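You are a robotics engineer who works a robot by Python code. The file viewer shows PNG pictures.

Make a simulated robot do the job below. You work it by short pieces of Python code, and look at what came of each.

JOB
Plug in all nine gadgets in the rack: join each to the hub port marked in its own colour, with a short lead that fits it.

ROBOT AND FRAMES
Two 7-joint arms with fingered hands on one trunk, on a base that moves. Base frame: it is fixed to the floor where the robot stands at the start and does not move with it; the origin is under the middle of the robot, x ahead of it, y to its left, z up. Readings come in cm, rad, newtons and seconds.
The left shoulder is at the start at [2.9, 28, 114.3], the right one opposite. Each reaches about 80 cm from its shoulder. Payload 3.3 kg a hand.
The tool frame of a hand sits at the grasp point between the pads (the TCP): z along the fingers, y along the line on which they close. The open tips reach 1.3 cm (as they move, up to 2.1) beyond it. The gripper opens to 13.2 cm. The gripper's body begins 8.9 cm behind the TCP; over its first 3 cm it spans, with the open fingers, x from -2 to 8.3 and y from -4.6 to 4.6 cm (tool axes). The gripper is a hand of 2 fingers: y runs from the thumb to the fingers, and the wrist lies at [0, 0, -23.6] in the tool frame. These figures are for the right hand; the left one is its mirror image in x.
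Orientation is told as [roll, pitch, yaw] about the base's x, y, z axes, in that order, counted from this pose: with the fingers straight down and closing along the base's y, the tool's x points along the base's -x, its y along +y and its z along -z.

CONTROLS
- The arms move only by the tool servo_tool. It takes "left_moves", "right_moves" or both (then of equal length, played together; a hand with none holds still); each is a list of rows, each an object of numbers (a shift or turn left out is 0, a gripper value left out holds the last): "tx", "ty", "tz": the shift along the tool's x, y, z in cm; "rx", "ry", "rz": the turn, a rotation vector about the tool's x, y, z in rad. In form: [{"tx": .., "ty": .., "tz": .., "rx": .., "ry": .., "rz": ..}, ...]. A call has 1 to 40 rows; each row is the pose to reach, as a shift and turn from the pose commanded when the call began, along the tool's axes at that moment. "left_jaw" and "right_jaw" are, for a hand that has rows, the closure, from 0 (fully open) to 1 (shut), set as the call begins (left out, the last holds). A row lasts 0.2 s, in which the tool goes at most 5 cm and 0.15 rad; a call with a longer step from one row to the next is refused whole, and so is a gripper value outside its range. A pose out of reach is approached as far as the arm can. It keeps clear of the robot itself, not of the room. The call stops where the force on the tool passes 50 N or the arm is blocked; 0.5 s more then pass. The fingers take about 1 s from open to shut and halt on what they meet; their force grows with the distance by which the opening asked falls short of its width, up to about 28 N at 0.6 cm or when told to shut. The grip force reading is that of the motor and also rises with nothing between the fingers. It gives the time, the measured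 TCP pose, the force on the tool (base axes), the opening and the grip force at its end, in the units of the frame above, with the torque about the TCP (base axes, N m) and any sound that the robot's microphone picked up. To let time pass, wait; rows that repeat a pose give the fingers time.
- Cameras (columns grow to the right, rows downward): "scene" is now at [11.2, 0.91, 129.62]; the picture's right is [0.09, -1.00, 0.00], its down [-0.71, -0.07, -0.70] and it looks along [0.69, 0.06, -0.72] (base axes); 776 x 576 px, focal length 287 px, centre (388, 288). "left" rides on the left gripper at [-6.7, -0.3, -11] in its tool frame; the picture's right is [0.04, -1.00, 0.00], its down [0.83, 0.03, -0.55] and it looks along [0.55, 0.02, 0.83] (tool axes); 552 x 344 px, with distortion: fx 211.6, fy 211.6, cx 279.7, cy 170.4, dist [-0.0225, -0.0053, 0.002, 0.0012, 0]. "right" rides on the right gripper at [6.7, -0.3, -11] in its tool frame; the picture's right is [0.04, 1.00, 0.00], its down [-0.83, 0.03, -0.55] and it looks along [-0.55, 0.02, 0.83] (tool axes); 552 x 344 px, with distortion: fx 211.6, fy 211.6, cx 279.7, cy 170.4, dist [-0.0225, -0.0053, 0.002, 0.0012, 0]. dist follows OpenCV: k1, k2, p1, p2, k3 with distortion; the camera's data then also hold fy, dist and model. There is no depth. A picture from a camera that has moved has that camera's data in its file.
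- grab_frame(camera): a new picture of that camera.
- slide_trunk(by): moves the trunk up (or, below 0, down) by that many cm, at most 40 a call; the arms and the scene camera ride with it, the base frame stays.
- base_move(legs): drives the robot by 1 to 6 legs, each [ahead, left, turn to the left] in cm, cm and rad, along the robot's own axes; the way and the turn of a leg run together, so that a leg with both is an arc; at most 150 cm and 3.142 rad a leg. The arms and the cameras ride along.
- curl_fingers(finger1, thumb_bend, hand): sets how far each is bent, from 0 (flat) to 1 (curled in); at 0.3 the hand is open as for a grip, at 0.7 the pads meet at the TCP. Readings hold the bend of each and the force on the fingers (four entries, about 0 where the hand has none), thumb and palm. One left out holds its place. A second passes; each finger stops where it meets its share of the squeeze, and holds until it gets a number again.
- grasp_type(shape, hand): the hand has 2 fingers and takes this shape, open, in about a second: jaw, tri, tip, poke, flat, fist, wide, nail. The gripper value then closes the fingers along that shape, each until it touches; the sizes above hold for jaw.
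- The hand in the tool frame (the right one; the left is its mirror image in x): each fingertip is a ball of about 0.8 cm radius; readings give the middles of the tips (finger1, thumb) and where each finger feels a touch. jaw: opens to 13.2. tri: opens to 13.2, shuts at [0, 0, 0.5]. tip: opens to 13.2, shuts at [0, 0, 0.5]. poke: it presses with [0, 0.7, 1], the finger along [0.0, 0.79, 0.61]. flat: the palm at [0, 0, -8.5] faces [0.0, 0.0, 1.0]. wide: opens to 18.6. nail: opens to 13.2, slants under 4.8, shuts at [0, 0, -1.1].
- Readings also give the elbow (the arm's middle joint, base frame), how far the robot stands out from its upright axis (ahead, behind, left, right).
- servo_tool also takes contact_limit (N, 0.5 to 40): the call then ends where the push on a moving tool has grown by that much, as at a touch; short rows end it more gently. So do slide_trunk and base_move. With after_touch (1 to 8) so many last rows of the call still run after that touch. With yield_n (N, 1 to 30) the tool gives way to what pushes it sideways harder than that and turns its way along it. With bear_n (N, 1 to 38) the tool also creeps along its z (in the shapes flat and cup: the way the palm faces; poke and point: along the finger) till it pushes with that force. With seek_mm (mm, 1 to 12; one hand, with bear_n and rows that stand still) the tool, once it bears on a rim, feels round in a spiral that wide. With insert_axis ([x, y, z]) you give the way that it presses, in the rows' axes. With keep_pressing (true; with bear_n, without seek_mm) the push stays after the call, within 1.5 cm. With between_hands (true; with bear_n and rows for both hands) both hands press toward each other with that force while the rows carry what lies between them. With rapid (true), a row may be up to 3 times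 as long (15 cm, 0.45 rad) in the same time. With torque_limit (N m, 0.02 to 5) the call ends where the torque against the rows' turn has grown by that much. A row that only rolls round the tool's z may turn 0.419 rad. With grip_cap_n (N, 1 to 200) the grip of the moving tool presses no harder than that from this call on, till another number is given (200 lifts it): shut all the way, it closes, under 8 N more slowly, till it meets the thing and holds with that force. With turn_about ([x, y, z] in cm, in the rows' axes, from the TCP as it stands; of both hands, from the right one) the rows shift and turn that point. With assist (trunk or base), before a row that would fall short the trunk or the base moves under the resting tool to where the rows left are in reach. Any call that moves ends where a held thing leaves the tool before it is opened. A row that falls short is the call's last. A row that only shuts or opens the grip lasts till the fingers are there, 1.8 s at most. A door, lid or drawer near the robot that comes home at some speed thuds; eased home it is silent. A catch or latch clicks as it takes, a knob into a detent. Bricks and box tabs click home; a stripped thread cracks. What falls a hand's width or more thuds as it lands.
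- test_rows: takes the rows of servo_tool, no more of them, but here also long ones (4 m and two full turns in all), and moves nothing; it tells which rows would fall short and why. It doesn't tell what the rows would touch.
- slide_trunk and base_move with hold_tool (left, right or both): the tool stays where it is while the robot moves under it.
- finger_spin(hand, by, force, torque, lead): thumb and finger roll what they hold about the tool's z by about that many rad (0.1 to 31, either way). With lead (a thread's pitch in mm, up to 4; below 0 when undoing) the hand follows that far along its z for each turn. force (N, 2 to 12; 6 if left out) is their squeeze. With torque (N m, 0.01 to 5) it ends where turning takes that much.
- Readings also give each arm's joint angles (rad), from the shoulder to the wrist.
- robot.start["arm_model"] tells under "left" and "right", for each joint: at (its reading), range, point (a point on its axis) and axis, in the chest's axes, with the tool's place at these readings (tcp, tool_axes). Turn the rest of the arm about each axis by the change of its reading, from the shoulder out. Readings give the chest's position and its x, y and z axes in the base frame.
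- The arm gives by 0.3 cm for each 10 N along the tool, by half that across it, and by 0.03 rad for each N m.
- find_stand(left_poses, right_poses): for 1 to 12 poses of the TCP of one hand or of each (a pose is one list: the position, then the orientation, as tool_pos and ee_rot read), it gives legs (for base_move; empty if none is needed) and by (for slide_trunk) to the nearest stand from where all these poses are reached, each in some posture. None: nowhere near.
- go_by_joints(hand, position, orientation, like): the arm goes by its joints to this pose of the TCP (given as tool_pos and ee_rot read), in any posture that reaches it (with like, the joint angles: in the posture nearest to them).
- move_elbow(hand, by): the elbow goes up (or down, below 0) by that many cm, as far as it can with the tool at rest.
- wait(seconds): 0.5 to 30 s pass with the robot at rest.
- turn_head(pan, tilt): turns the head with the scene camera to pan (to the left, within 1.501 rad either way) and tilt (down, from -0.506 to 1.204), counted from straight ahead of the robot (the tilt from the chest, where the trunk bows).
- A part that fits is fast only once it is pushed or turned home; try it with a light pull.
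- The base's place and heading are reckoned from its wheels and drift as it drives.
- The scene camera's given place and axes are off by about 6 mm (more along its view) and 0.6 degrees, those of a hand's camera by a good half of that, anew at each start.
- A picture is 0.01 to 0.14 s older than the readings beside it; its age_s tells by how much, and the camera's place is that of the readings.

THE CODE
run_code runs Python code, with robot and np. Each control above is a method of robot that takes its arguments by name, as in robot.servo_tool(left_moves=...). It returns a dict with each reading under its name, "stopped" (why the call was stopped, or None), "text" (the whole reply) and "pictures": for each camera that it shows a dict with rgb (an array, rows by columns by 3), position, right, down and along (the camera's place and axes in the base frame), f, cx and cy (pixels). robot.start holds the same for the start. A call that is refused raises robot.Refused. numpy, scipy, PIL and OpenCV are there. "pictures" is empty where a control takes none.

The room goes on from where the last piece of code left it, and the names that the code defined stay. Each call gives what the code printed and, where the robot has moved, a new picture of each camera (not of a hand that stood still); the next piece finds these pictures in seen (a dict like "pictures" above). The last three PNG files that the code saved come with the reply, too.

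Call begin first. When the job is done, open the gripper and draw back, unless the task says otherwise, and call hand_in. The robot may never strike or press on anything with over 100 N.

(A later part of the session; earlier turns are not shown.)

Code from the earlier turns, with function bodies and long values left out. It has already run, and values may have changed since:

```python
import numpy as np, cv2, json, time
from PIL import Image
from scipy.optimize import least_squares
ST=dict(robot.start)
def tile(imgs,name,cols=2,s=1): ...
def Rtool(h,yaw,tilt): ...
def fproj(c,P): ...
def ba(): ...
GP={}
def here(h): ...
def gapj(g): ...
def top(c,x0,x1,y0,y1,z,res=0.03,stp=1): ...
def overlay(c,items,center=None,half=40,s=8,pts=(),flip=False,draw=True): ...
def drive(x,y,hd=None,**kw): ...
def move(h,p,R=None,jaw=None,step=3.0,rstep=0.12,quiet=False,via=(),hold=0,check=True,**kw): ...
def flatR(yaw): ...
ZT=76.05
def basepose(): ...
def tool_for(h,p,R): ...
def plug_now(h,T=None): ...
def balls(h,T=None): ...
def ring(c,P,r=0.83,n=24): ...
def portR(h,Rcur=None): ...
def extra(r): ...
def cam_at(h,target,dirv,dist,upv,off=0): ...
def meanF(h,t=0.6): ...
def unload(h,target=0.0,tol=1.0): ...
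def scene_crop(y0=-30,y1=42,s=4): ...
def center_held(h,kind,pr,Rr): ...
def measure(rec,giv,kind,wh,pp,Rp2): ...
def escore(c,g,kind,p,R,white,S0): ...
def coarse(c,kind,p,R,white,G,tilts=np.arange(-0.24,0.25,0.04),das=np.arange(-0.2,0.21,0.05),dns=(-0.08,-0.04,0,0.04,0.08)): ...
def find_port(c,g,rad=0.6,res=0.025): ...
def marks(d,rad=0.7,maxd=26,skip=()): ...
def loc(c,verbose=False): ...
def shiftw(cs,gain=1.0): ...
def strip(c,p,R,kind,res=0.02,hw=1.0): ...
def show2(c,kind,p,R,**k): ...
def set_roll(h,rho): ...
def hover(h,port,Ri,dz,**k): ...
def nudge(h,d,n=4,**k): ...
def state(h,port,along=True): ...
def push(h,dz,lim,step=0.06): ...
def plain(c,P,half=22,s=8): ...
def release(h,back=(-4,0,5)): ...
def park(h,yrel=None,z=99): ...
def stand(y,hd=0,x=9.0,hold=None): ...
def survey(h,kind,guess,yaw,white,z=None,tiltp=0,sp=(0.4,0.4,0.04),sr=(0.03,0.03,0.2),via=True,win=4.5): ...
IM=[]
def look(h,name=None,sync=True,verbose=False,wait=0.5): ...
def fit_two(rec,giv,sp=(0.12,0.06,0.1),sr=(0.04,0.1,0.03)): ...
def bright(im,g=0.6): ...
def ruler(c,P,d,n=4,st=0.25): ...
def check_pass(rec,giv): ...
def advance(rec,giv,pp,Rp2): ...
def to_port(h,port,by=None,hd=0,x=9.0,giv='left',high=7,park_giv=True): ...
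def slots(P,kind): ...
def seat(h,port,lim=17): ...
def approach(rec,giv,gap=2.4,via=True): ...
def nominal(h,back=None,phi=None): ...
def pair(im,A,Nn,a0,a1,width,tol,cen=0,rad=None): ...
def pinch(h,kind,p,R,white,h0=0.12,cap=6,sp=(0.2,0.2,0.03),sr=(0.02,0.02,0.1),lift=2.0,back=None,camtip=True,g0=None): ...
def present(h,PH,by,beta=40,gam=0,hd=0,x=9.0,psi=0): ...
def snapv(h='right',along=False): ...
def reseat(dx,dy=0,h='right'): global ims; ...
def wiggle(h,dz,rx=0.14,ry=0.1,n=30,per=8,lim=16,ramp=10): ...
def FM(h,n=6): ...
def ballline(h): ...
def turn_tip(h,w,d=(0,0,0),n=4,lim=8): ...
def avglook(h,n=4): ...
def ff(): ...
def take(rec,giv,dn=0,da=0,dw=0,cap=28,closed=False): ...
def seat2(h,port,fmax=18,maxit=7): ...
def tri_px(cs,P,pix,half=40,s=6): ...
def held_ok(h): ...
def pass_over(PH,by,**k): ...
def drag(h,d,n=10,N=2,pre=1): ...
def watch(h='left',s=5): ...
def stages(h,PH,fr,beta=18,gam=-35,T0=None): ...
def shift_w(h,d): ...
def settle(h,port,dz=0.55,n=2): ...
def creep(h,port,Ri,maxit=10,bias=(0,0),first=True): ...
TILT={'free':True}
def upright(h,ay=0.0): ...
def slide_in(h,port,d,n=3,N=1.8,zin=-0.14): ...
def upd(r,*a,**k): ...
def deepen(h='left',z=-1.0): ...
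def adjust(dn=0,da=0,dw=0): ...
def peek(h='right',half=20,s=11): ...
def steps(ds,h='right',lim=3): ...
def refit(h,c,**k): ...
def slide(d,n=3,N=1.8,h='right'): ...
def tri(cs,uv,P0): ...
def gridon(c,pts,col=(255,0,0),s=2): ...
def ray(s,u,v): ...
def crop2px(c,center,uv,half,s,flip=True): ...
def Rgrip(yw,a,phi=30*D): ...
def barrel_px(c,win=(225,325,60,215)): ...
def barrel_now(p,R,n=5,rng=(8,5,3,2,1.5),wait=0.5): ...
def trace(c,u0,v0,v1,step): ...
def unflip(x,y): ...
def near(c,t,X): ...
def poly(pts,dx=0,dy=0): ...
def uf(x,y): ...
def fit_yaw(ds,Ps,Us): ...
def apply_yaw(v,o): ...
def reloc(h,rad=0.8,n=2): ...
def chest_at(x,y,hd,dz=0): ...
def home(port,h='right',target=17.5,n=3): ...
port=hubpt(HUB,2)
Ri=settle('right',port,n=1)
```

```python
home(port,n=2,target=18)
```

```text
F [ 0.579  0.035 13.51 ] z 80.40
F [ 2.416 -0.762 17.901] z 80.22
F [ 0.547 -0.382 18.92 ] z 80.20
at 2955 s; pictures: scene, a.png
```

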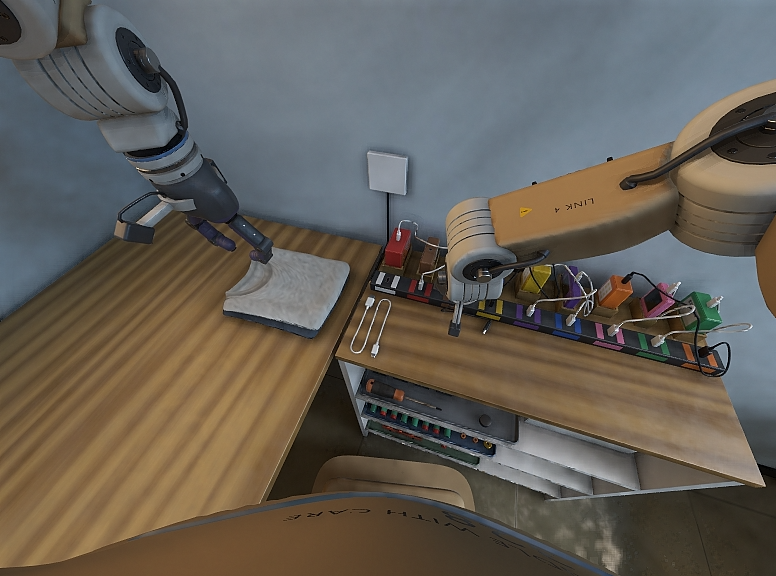

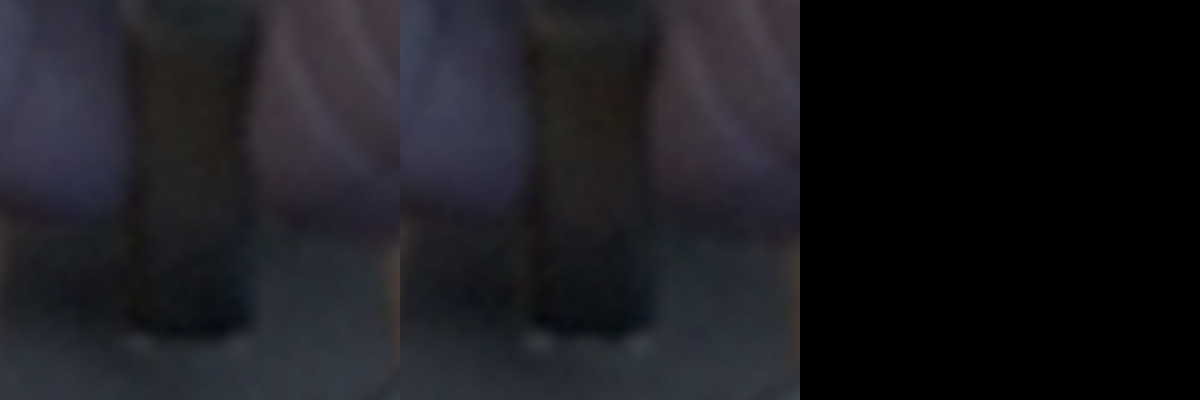

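```python
release('right',back=(-2.5,0,9)); TILT['free']=True; TILT['skip']=False
move('right',(48,17,93),Rtool('right',0,15),quiet=True,contact_limit=3)
c=look('right'); Image.fromarray(bright(top(c,42,64,4,32,76.4,0.035),0.7)).save('a.png')
```

```text
right pos [54.52 21.9  91.34] rot [ 0.016 -0.565 -0.003] F [-0.1, -0.4, 0.3] gap 2.17 grip 0.1 q [ 2.1  -0.07 -2.03  1.88 -1.24 -0.17  2.12] | stop: None
at 2970 s; pictures: scene, right, a.png
```

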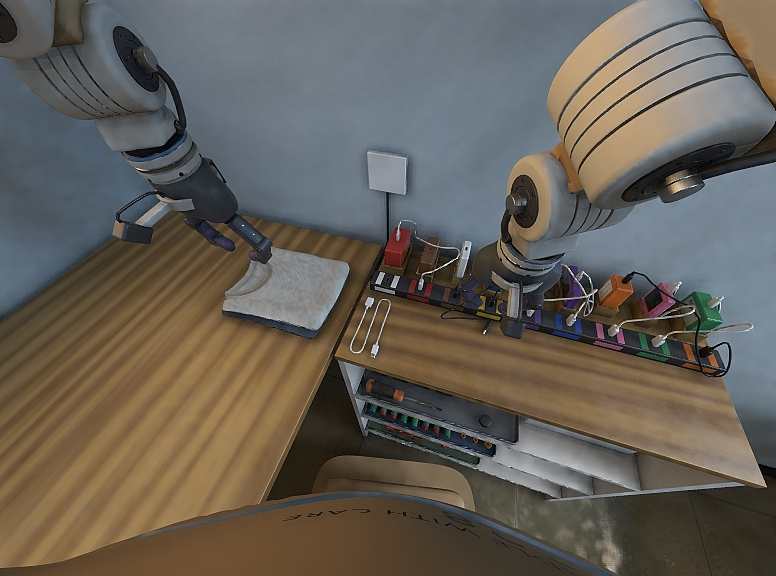

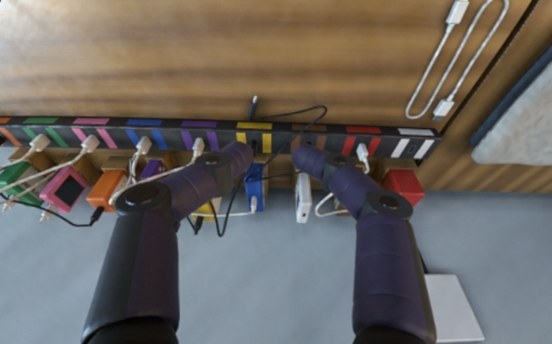

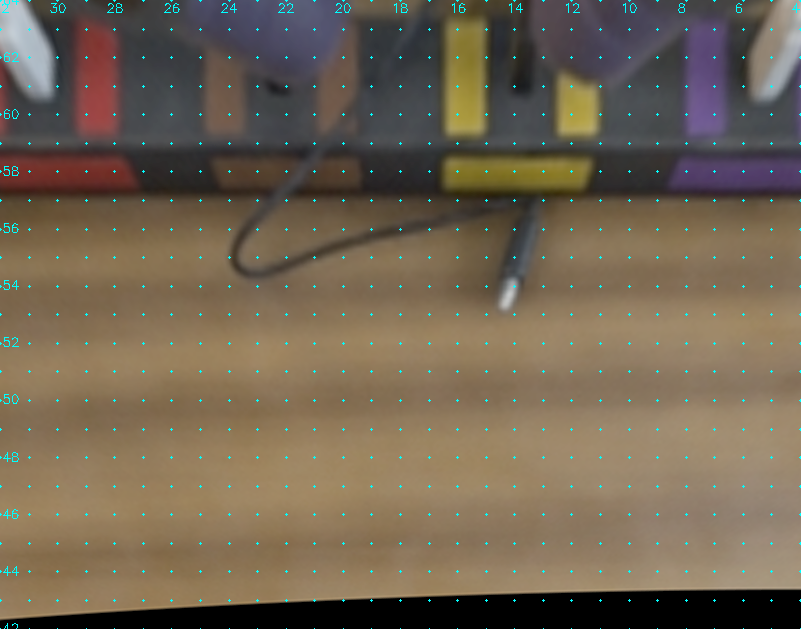

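```python
T=here('right'); move('right',T[0]+[-2,-4,5],None,quiet=True,contact_limit=3); park('right')
stand(4.5); print(basepose())
move('left',(47,18,92),Rtool('left',0,0),step=3,quiet=True); move('left',(48,15,83),Rtool('left',0,0),step=2,quiet=True,contact_limit=3,jaw=gapj(1.5)); reloc('left')
c=look('left'); Image.fromarray(cv2.resize(c['rgb'][::-1,::-1],None,fx=2.4,fy=2.4,interpolation=cv2.INTER_CUBIC)).save('a.png')
```

```text
base [ 8.632 21.677 -0.   ] None
base [ 9.184  4.806 -0.002] None
[ 9.184  4.806 -0.002]
reloc [4, 4] span 26.75932247061191 [ 0.18  -0.18   0.004] 0.34772673748875604
at 2989 s; pictures: scene, right, left, a.png
```

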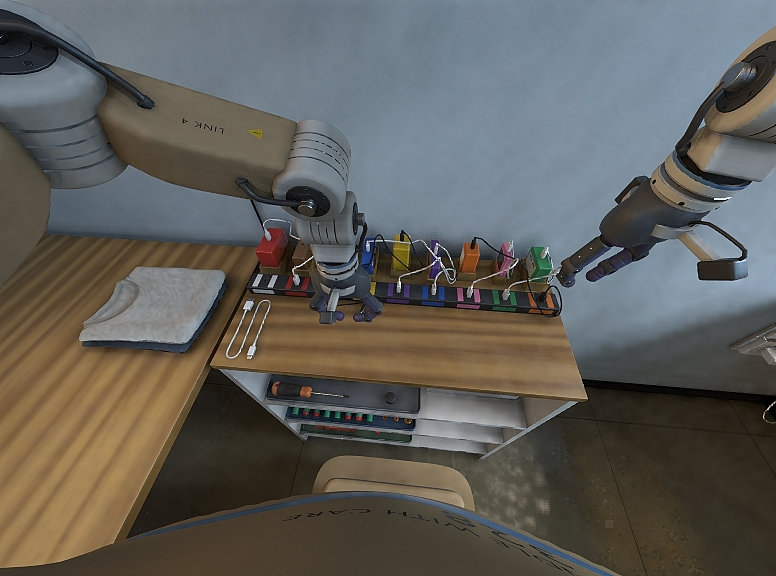

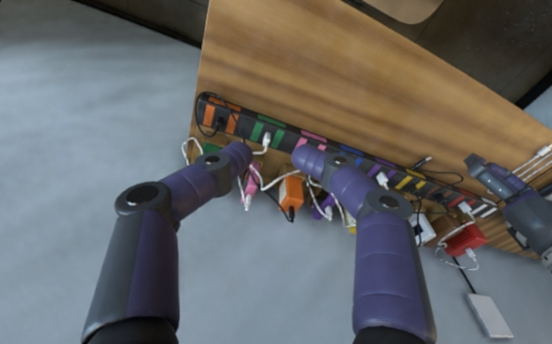

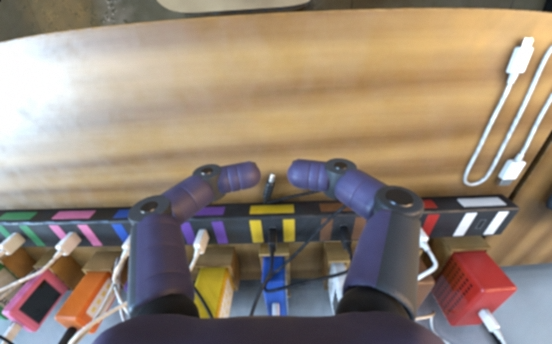

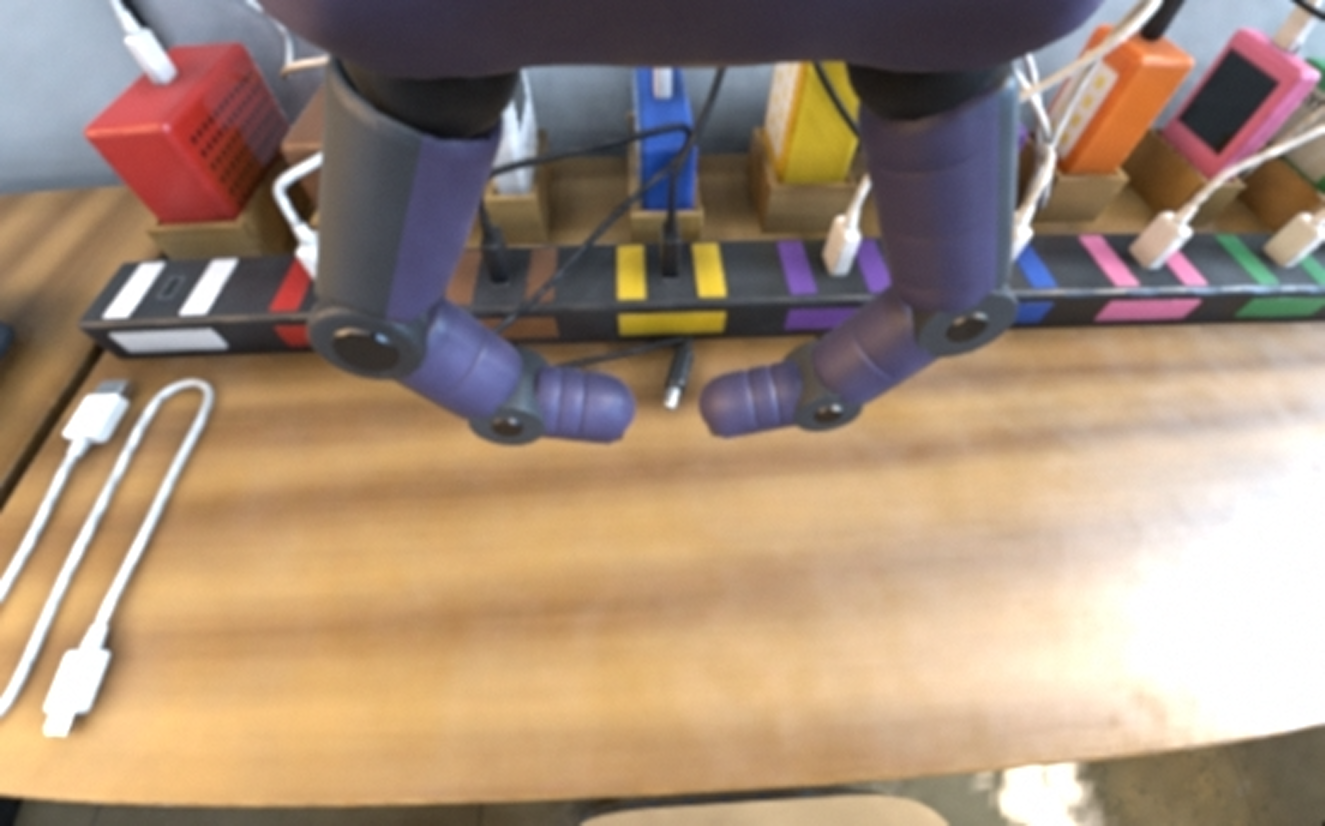

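```python
w=np.array([(1324-674)/2.4,(825-390)/2.4])
s_=least_squares(lambda v:fproj(c,np.array([v[0],v[1],ZT+0.45]))[0]-w,[54,14]); print(s_.x)
move('left',(52,14.2,82),Rtool('left',-12,0),step=1.5,quiet=True,contact_limit=3)
pp,Rp=survey('left','B',s_.x,166,False,via=False)
```

```text
[54.318 14.265]
left pos [54.77 14.05 79.72] rot [-0.    -0.001  2.9  ] F [0.3, -0.1, 0.2] gap 1.52 grip 0.1 q [ 1.8  -0.09 -2.25  1.18 -0.97  0.42  1.1 ] | stop: None
fit B p [54.393 14.312 76.498] a [-0.985  0.173 -0.004] n [-0.004 -0.002  1.   ] d [-0.061 -0.064 -0.002 -0.003  0.004  0.07 ] pts [47] rms 0.31 offs
at 2995 s; pictures: scene, left, a.png
```

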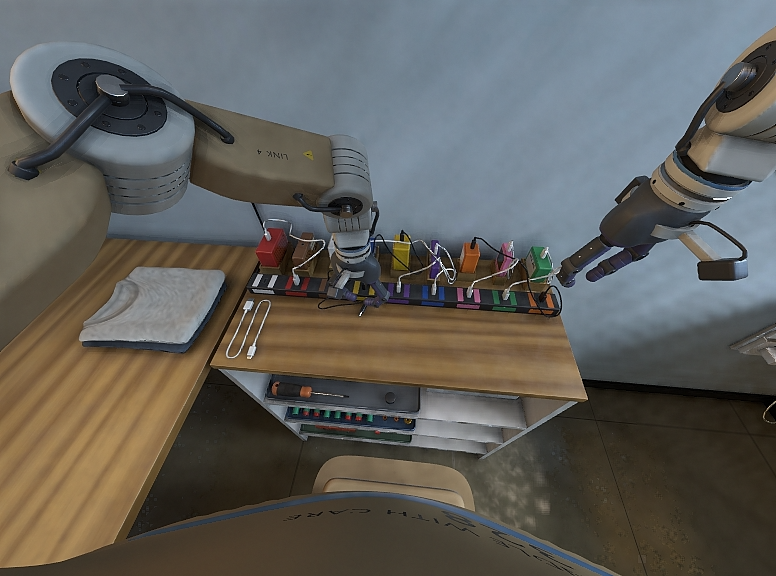

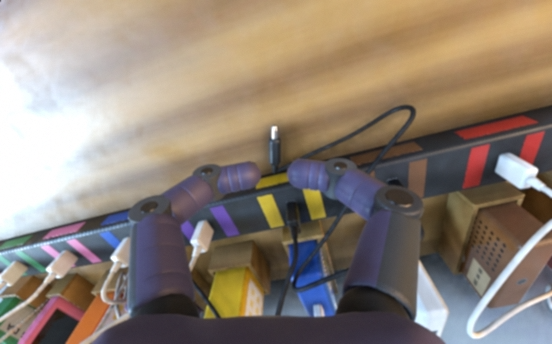

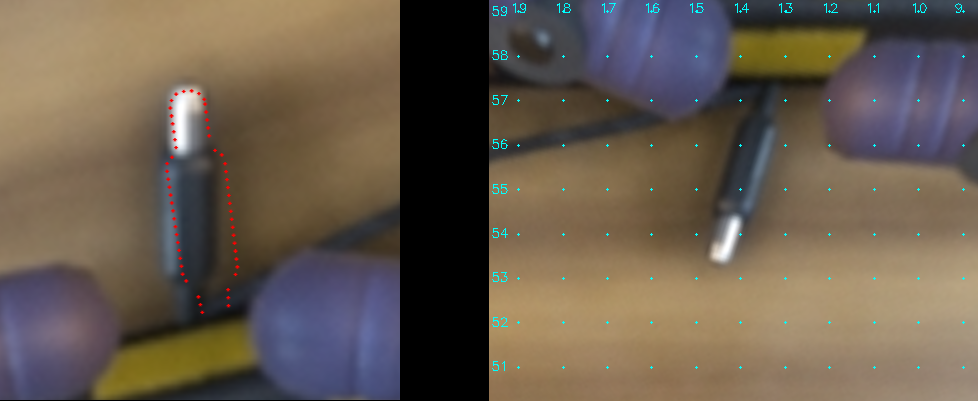

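```python
pp=np.array([54.42,14.2,76.5]); Rp=flatR(166)
pinch('left','B',pp,Rp,False,h0=0.07,back=0.48,press=2.5,lift=1.2,sp=(0.15,0.06,0.03),sr=(0.02,0.02,0.015))
```

```text
before closing [-0.402  0.068 -0.78 ] tcp z 75.71
pressed z 75.66 [0.7, -0.7, 2.8]
held [-0.438 -0.107 -0.992] [-1.    -0.013  0.014] gap 0.67 [3.8, 0.0, 0.1, 0.0, 3.8, 0.0] [[-0.04, 0.46, -1.09], [-0.02, -0.49, -1.15]]
at 3003 s; pictures: scene, left, a.png
```

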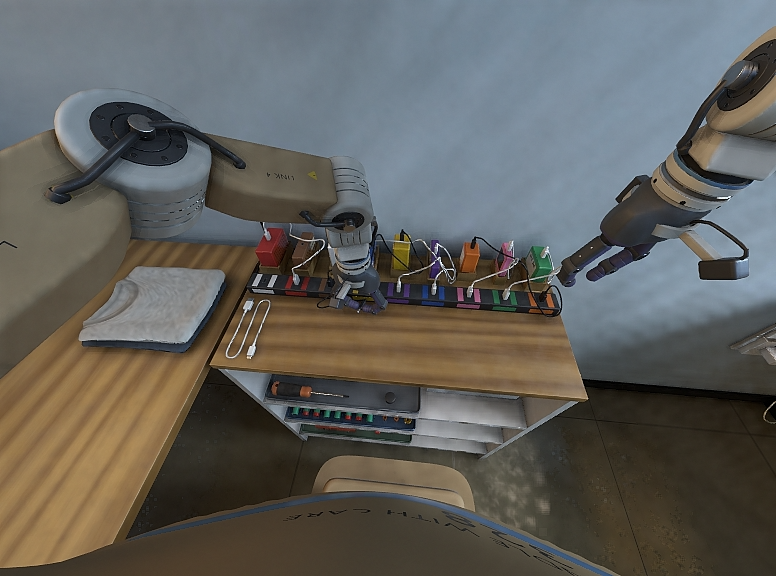

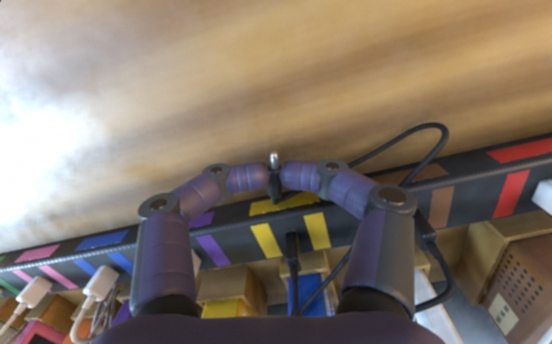

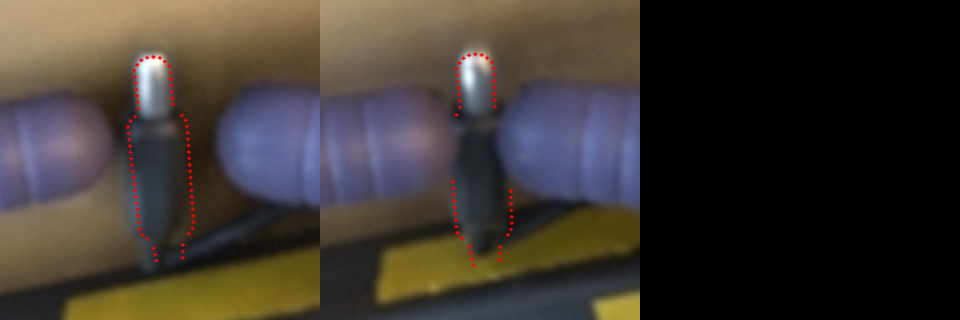

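```python
deepen('left',-1.12)
T=here('left'); move('left',(44,11.5,79),None,via=[((50,14,78),None)],step=1.0,quiet=True,contact_limit=3)
im0=watch(); c=look('left'); i0=c['rgb']
SG=stages('left',(49,9,90.5),(0.25,0.5,0.75,1.0)); move('left',*SG[-1],via=SG[:-1],step=1.0,rstep=0.07,quiet=True)
im=watch(); deepen('left',-1.12); c=look('left')
tile([i0,c['rgb'],im0,im],'a.png',2,s=1.3)
```

```text
[-0.52  -0.115 -1.12 ]
in hand [-0.568 -0.131 -1.106] a [-0.995 -0.041 -0.093] n [ 0.093  0.012 -0.996] gap 0.67 [3.9, 3.8] [[-0.03, 0.33, -1.1], [0.01, -0.5, -1.17]]
in hand [-0.639 -0.171 -1.103] a [-0.996  0.014 -0.088] n [ 0.089  0.029 -0.996] gap 0.66 [3.8, 3.9] [[-0.05, 0.42, -1.07], [-0.03, -0.5, -1.24]]
[-0.65  -0.172 -1.12 ]
at 3015 s; pictures: scene, left, a.png
```

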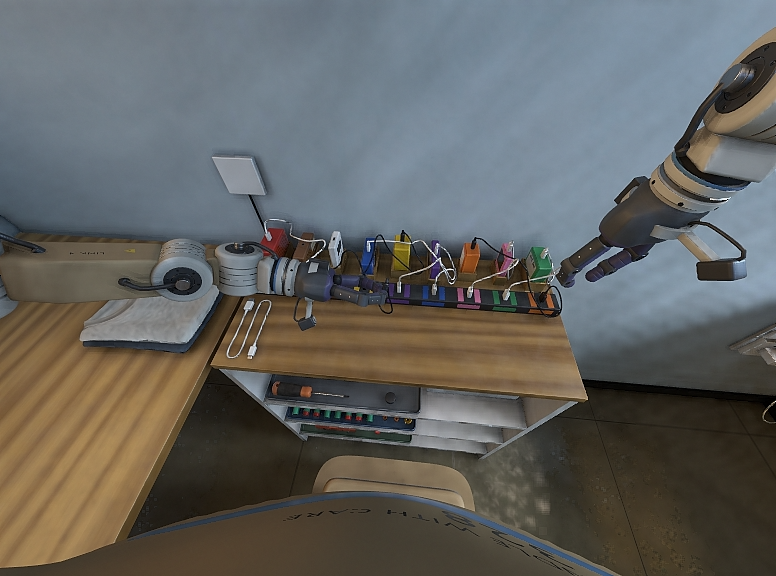

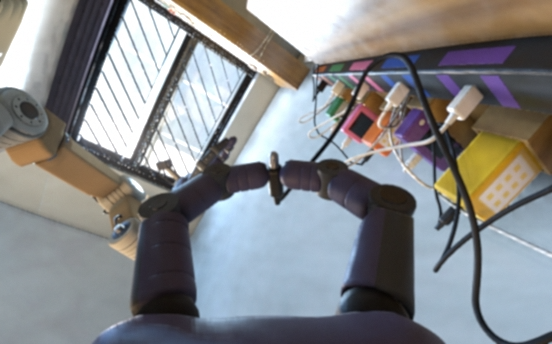

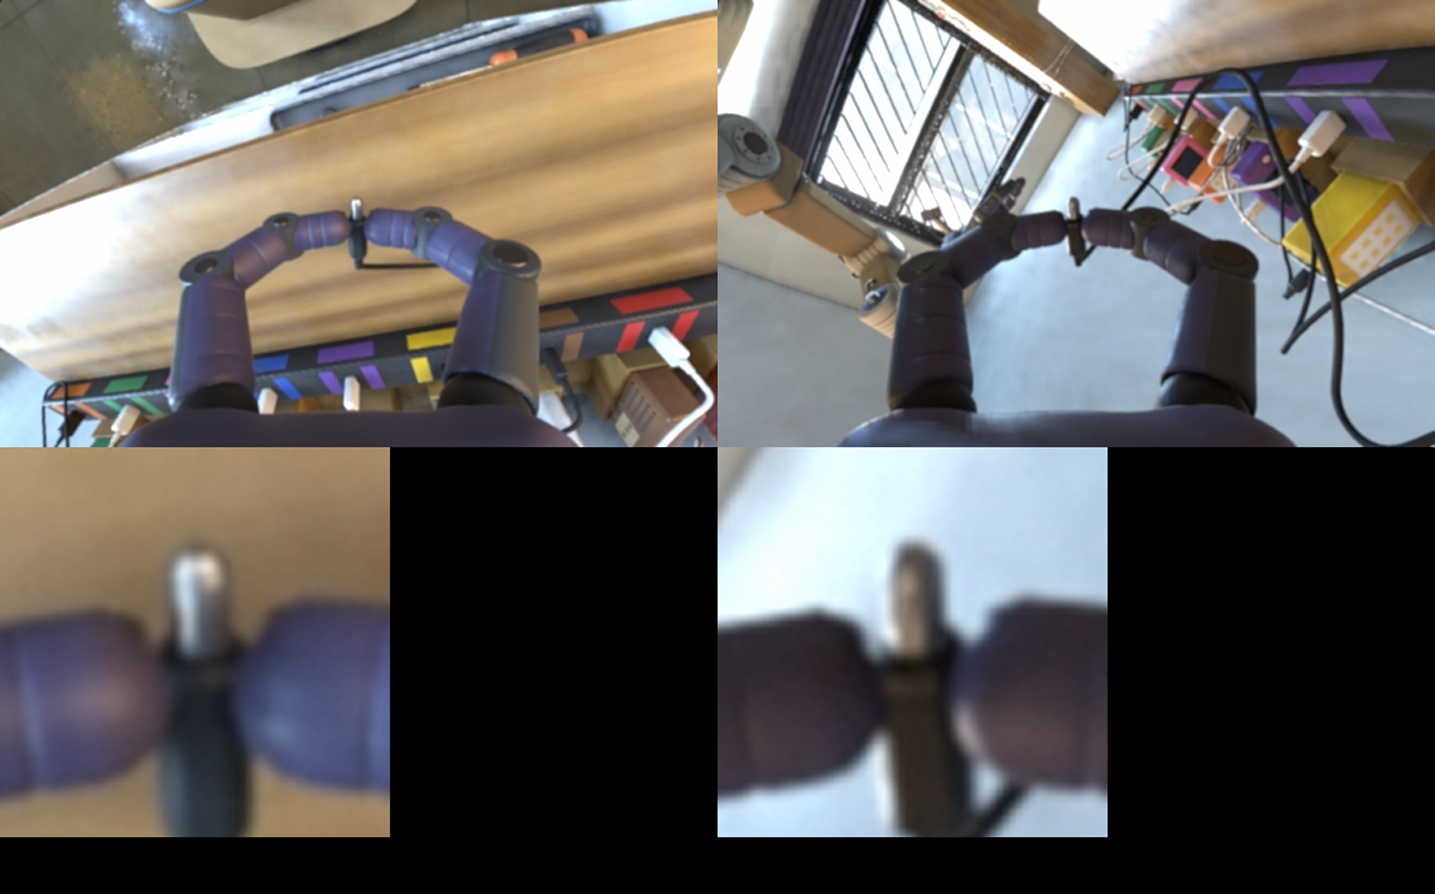

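```python
approach('right','left'); advance('right','left',*plug_now('left'))
def barrel_view():
    cl=look('left'); pp,Rp2=plug_now('left')
    big=bright(overlay(cl,[('B',pp,Rp2)],center=pp-1.6*Rp2[:,0],half=40,s=7,flip=True,draw=False,pts=sum([ring(cl,b,0.77,16) for b in balls('right')],[])),0.5)
    tile([cv2.resize(IM[0],(560,560)),big],'a.png',2,s=1.4*420/560)
barrel_view()
```

```text
ball mid in plug frame [-1.596 -0.093 -0.034]
at 3023 s; pictures: scene, right, a.png
```

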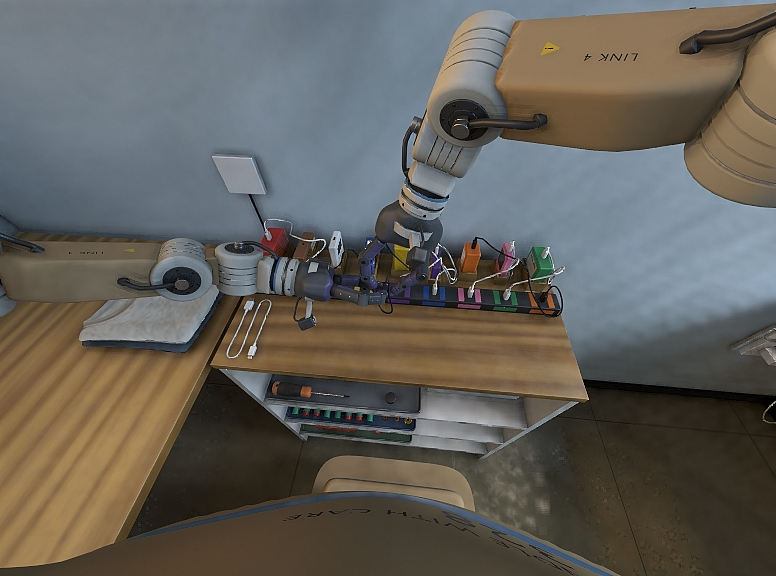

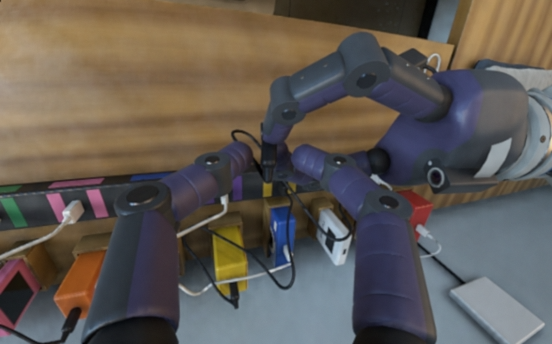

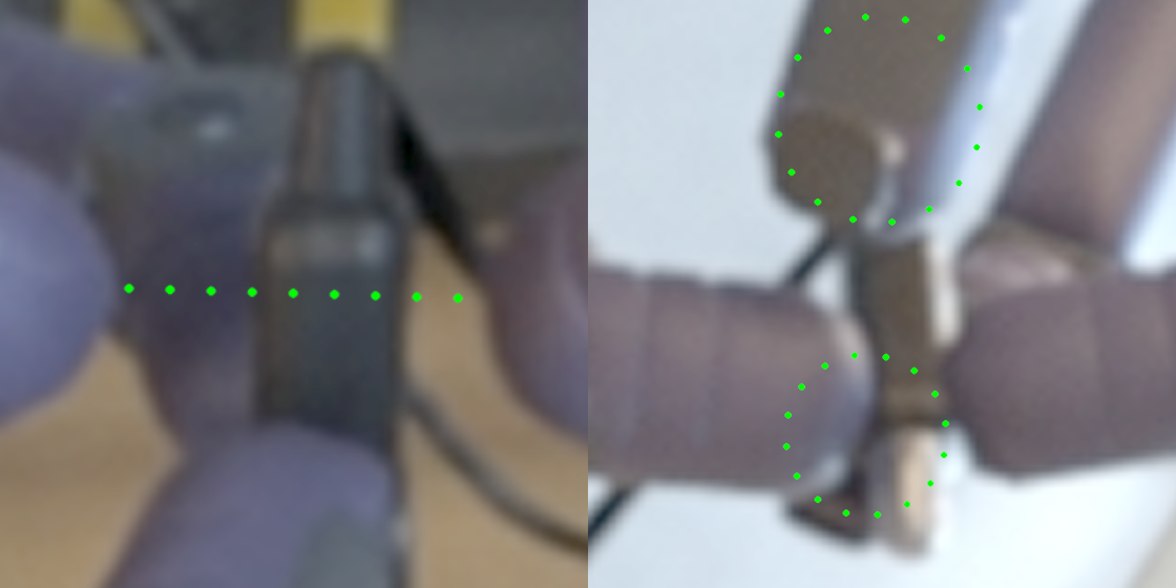

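```python
adjust(dn=-0.23,da=-0.1,dw=-0.23); barrel_view()
```

```text
ball mid in plug frame [-1.606  0.076 -0.177]
at 3026 s; pictures: scene, a.png
```

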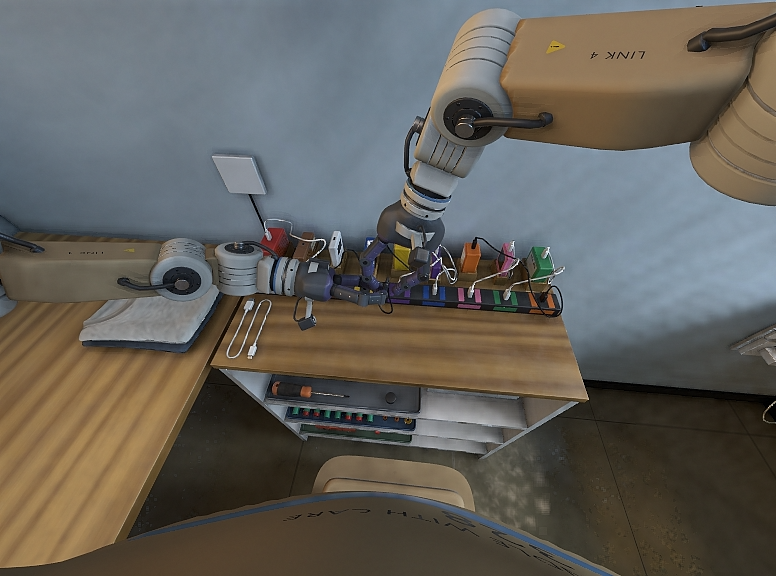

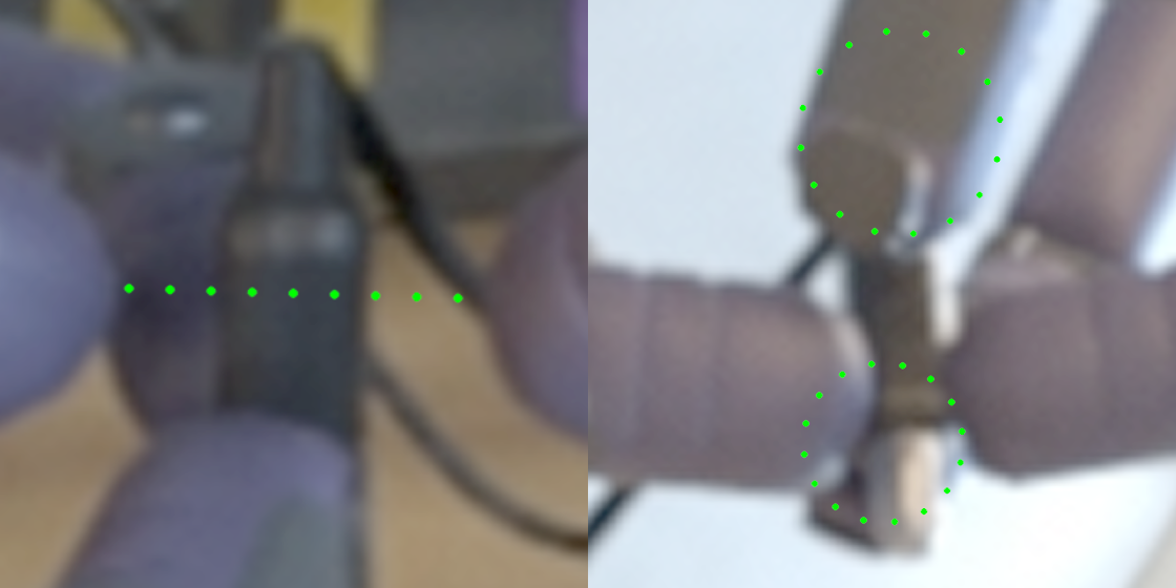

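```python
take('right','left',dn=0.0,da=-0.08,dw=-0.09); ff()
```

```text
closed [6.5, 0.0, 0.0, 0.0, 6.6, 0.1] [[0.0, 0.49, 0.45], [-0.06, -0.42, 0.51]]
firm 0.64 [26.4, 0.1, 0.0, 0.0, 26.4, 0.0] [[-0.05, 0.66, 0.38], [0.06, -0.35, 0.44]]
lean change 0.031 shift seen [-0.115 -0.134  0.015]
refit front 50 w0.88 relief 40 w0.58 a [-0.639  0.208 -0.741] ball [-1.515 -0.    -0.056]
right 0.64 [26.5, 0.0, 0.0, 0.0, 26.5, 0.0] [[0.03, 0.6, 0.43], [-0.01, -0.38, 0.39]] [[-0.05, 1.03, 0.41], [-0.02, -0.87, 0.38]]
left 3.18 [0.0, 0.1, 0.1, 0.0, 0.0, 0.1] None [[-0.09, 2.38, -1.12], [-0.01, -2.55, -1.13]]
at 3036 s; pictures: scene, right, left, a.png
```

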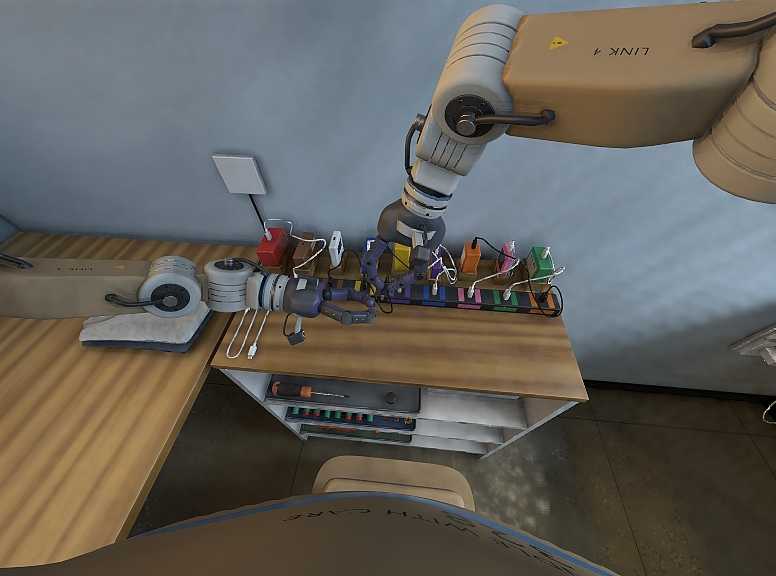

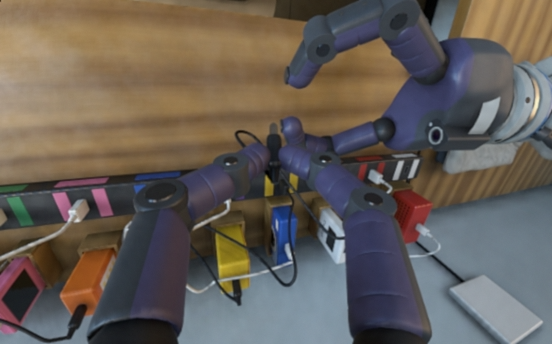

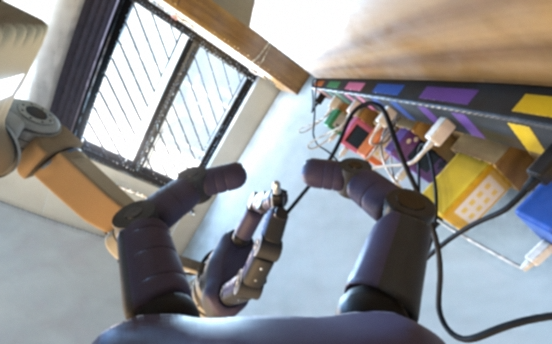

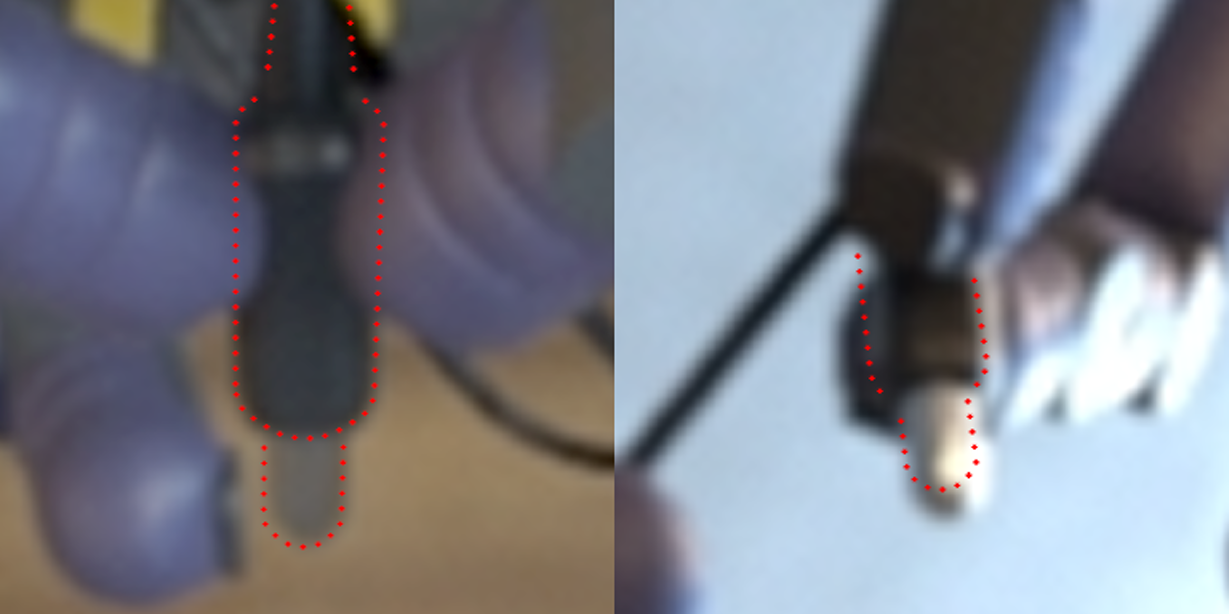

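```python
port=GP['brown']
T=here('left'); move('left',T[0]+[-4,6,6],None,step=2.5,quiet=True,contact_limit=3); park('left')
Ri=portR('right'); move('right',*tool_for('right',np.array([50,9,91]),Ri),step=1.5,rstep=0.1,quiet=True)
drive(6.9,21.8,None,hold_tool='right')
move('right',*tool_for('right',np.array([51,20,93]),Ri),step=1.5,rstep=0.1,quiet=True)
drive(6.9,21.8,25,hold_tool='right'); reloc('right'); print(basepose())
move('right',*tool_for('right',np.array([55,25,91]),Ri),step=1.5,rstep=0.1,quiet=True,contact_limit=3); v1=look('right')
move('right',*tool_for('right',np.array([61,29,94]),Ri),step=1.5,rstep=0.1,quiet=True,contact_limit=3); v2=look('right'); print(v1['nm'],v2['nm'])
tile([bright(c['rgb'][::-1,::-1],0.7) for c in (v1,v2)],'a.png',2,s=1.4)
```

```text
Traceback (most recent call last):
  File "code319", line 3, in <module>
    Ri=portR('right'); move('right',*tool_for('right',np.array([50,9,91]),Ri),step=1.5,rstep=0.1,quiet=True)
                       ~~~~^^^^^^^^^^^^^^^^^^^^^^^^^^^^^^^^^^^^^^^^^^^^^^^^^^^^^^^^^^^^^^^^^^^^^^^^^^^^^^^^^
  File "code31", line 9, in move
    if not t.startswith('every row'): raise Short(t)
                                      ^^^^^^^^^^^^^^
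Short: right hand would fall short: row 8 (row 8: the arm would meet the robot's body; short by 0.2 cm and 0.14 rad; the last pose is in reach with the trunk moved by 5.0 cm; with assist the robot looks for a place from which the rows are in reach)
right fingertips at the last pose, as now bent (base frame): [[51.6, 8.6, 92.6], [51.5, 6.7, 92.5]]
at 3043 s; pictures: scene, left
```

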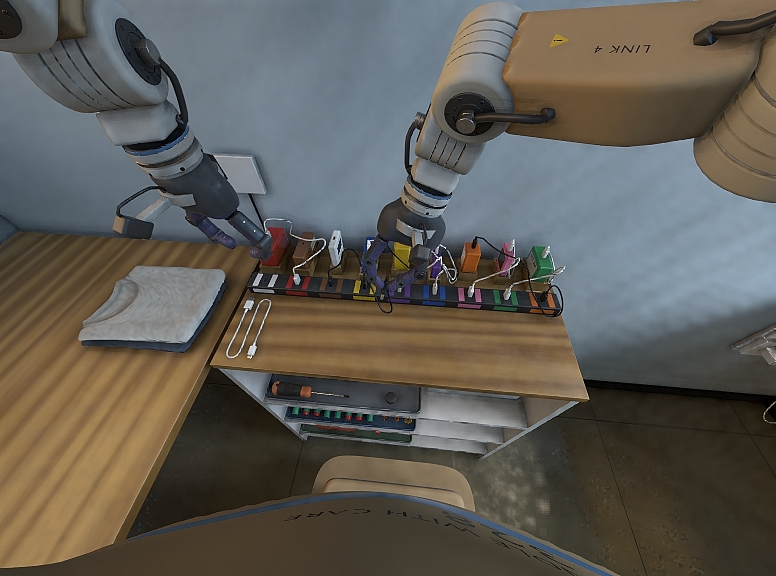

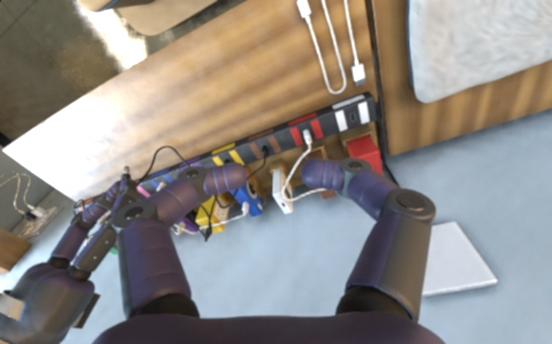

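```python
drive(6.9,21.8,None,hold_tool='right')
Ri=portR('right'); move('right',*tool_for('right',np.array([51,19,93]),Ri),via=[tool_for('right',np.array([50,11,92.5]),Ri)],step=1.5,rstep=0.1,quiet=True)
drive(6.9,21.8,25,hold_tool='right'); reloc('right'); print(basepose())
move('right',*tool_for('right',np.array([55,25,91]),Ri),step=1.5,rstep=0.1,quiet=True,contact_limit=3); v1=look('right')
move('right',*tool_for('right',np.array([61,29,94]),Ri),step=1.5,rstep=0.1,quiet=True,contact_limit=3); v2=look('right'); print(v1['nm'],v2['nm'])
tile([bright(c['rgb'][::-1,::-1],0.7) for c in (v1,v2)],'a.png',2,s=1.4)
```

```text
base [ 6.66  21.193  0.003] None
base [ 6.702 21.569  0.435] None
reloc [4, 4] span 23.1491048811918 [-0.028  0.14  -0.001] 0.4380913972390772
[ 6.677 21.757  0.433]
1 2
at 3064 s; pictures: scene, right, left, a.png
```

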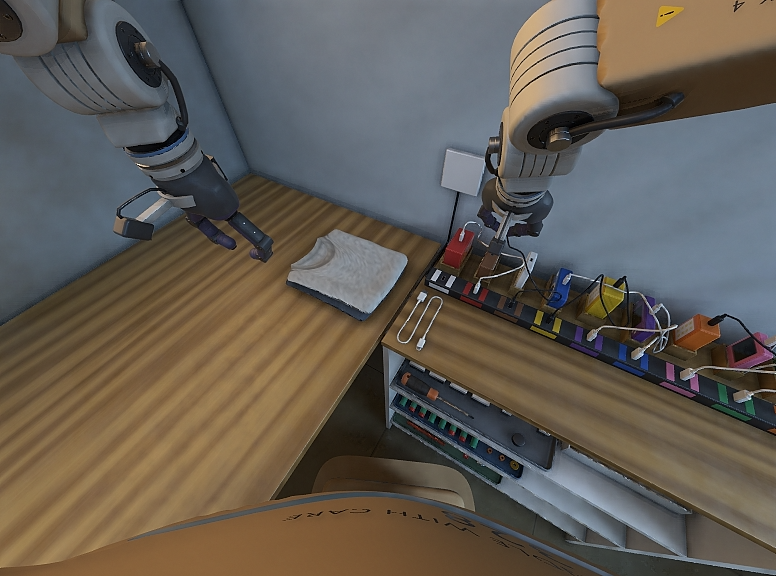

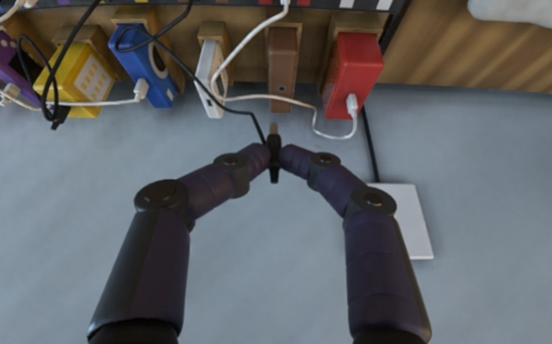

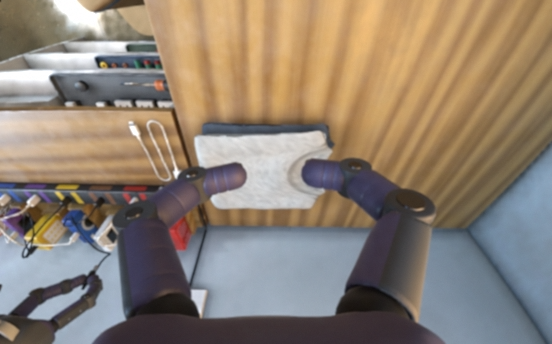

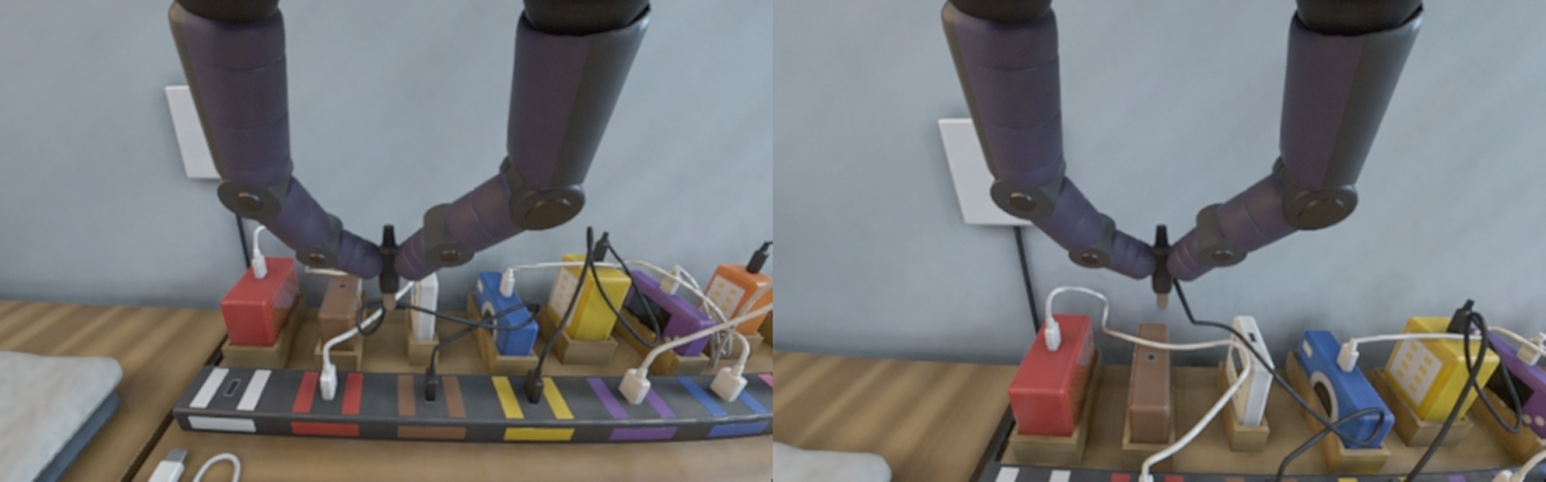

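```python
def cord_pts(c,pts,dx=0,s=1.4): return poly(pts,dx)
wv2=poly([(1105,328),(1125,338),(1152,345),(1185,347),(1215,344),(1238,341)],773)
wv1=poly([(305,269),(325,272),(348,275)])
# left view from before (flip not applied): strand pixels in cL1
wl=np.array([(292,252),(280,249),(262,246),(245,246),(228,248),(216,251)],float); s_=np.r_[0,np.cumsum(np.linalg.norm(np.diff(wl,axis=0),axis=1))]; t=np.arange(0,s_[-1],0.5); wl=np.c_[np.interp(t,s_,wl[:,0]),np.interp(t,s_,wl[:,1])]
for y in (32,31,29.6):
    s_=least_squares(lambda v:[near(c,t,np.array([v[0],y,v[1]])) for c,t in((v1,wv1),(v2,wv2))],[67,85.]); print(y,s_.x,s_.fun)
move('right',*tool_for('right',np.array([58,30,88.5]),Ri),step=1.0,rstep=0.1,quiet=True,contact_limit=3); v3=look('right')
Image.fromarray(cv2.resize(bright(v3['rgb'][::-1,::-1],0.7),None,fx=2.8,fy=2.8,interpolation=cv2.INTER_CUBIC)).save('a.png')
```

```text
32 [69.013 83.842] [0. 0.]
31 [68.345 84.114] [-0. -0.]
29.6 [67.64  84.369] [-0. -0.]
at 3068 s; pictures: scene, right, a.png
```

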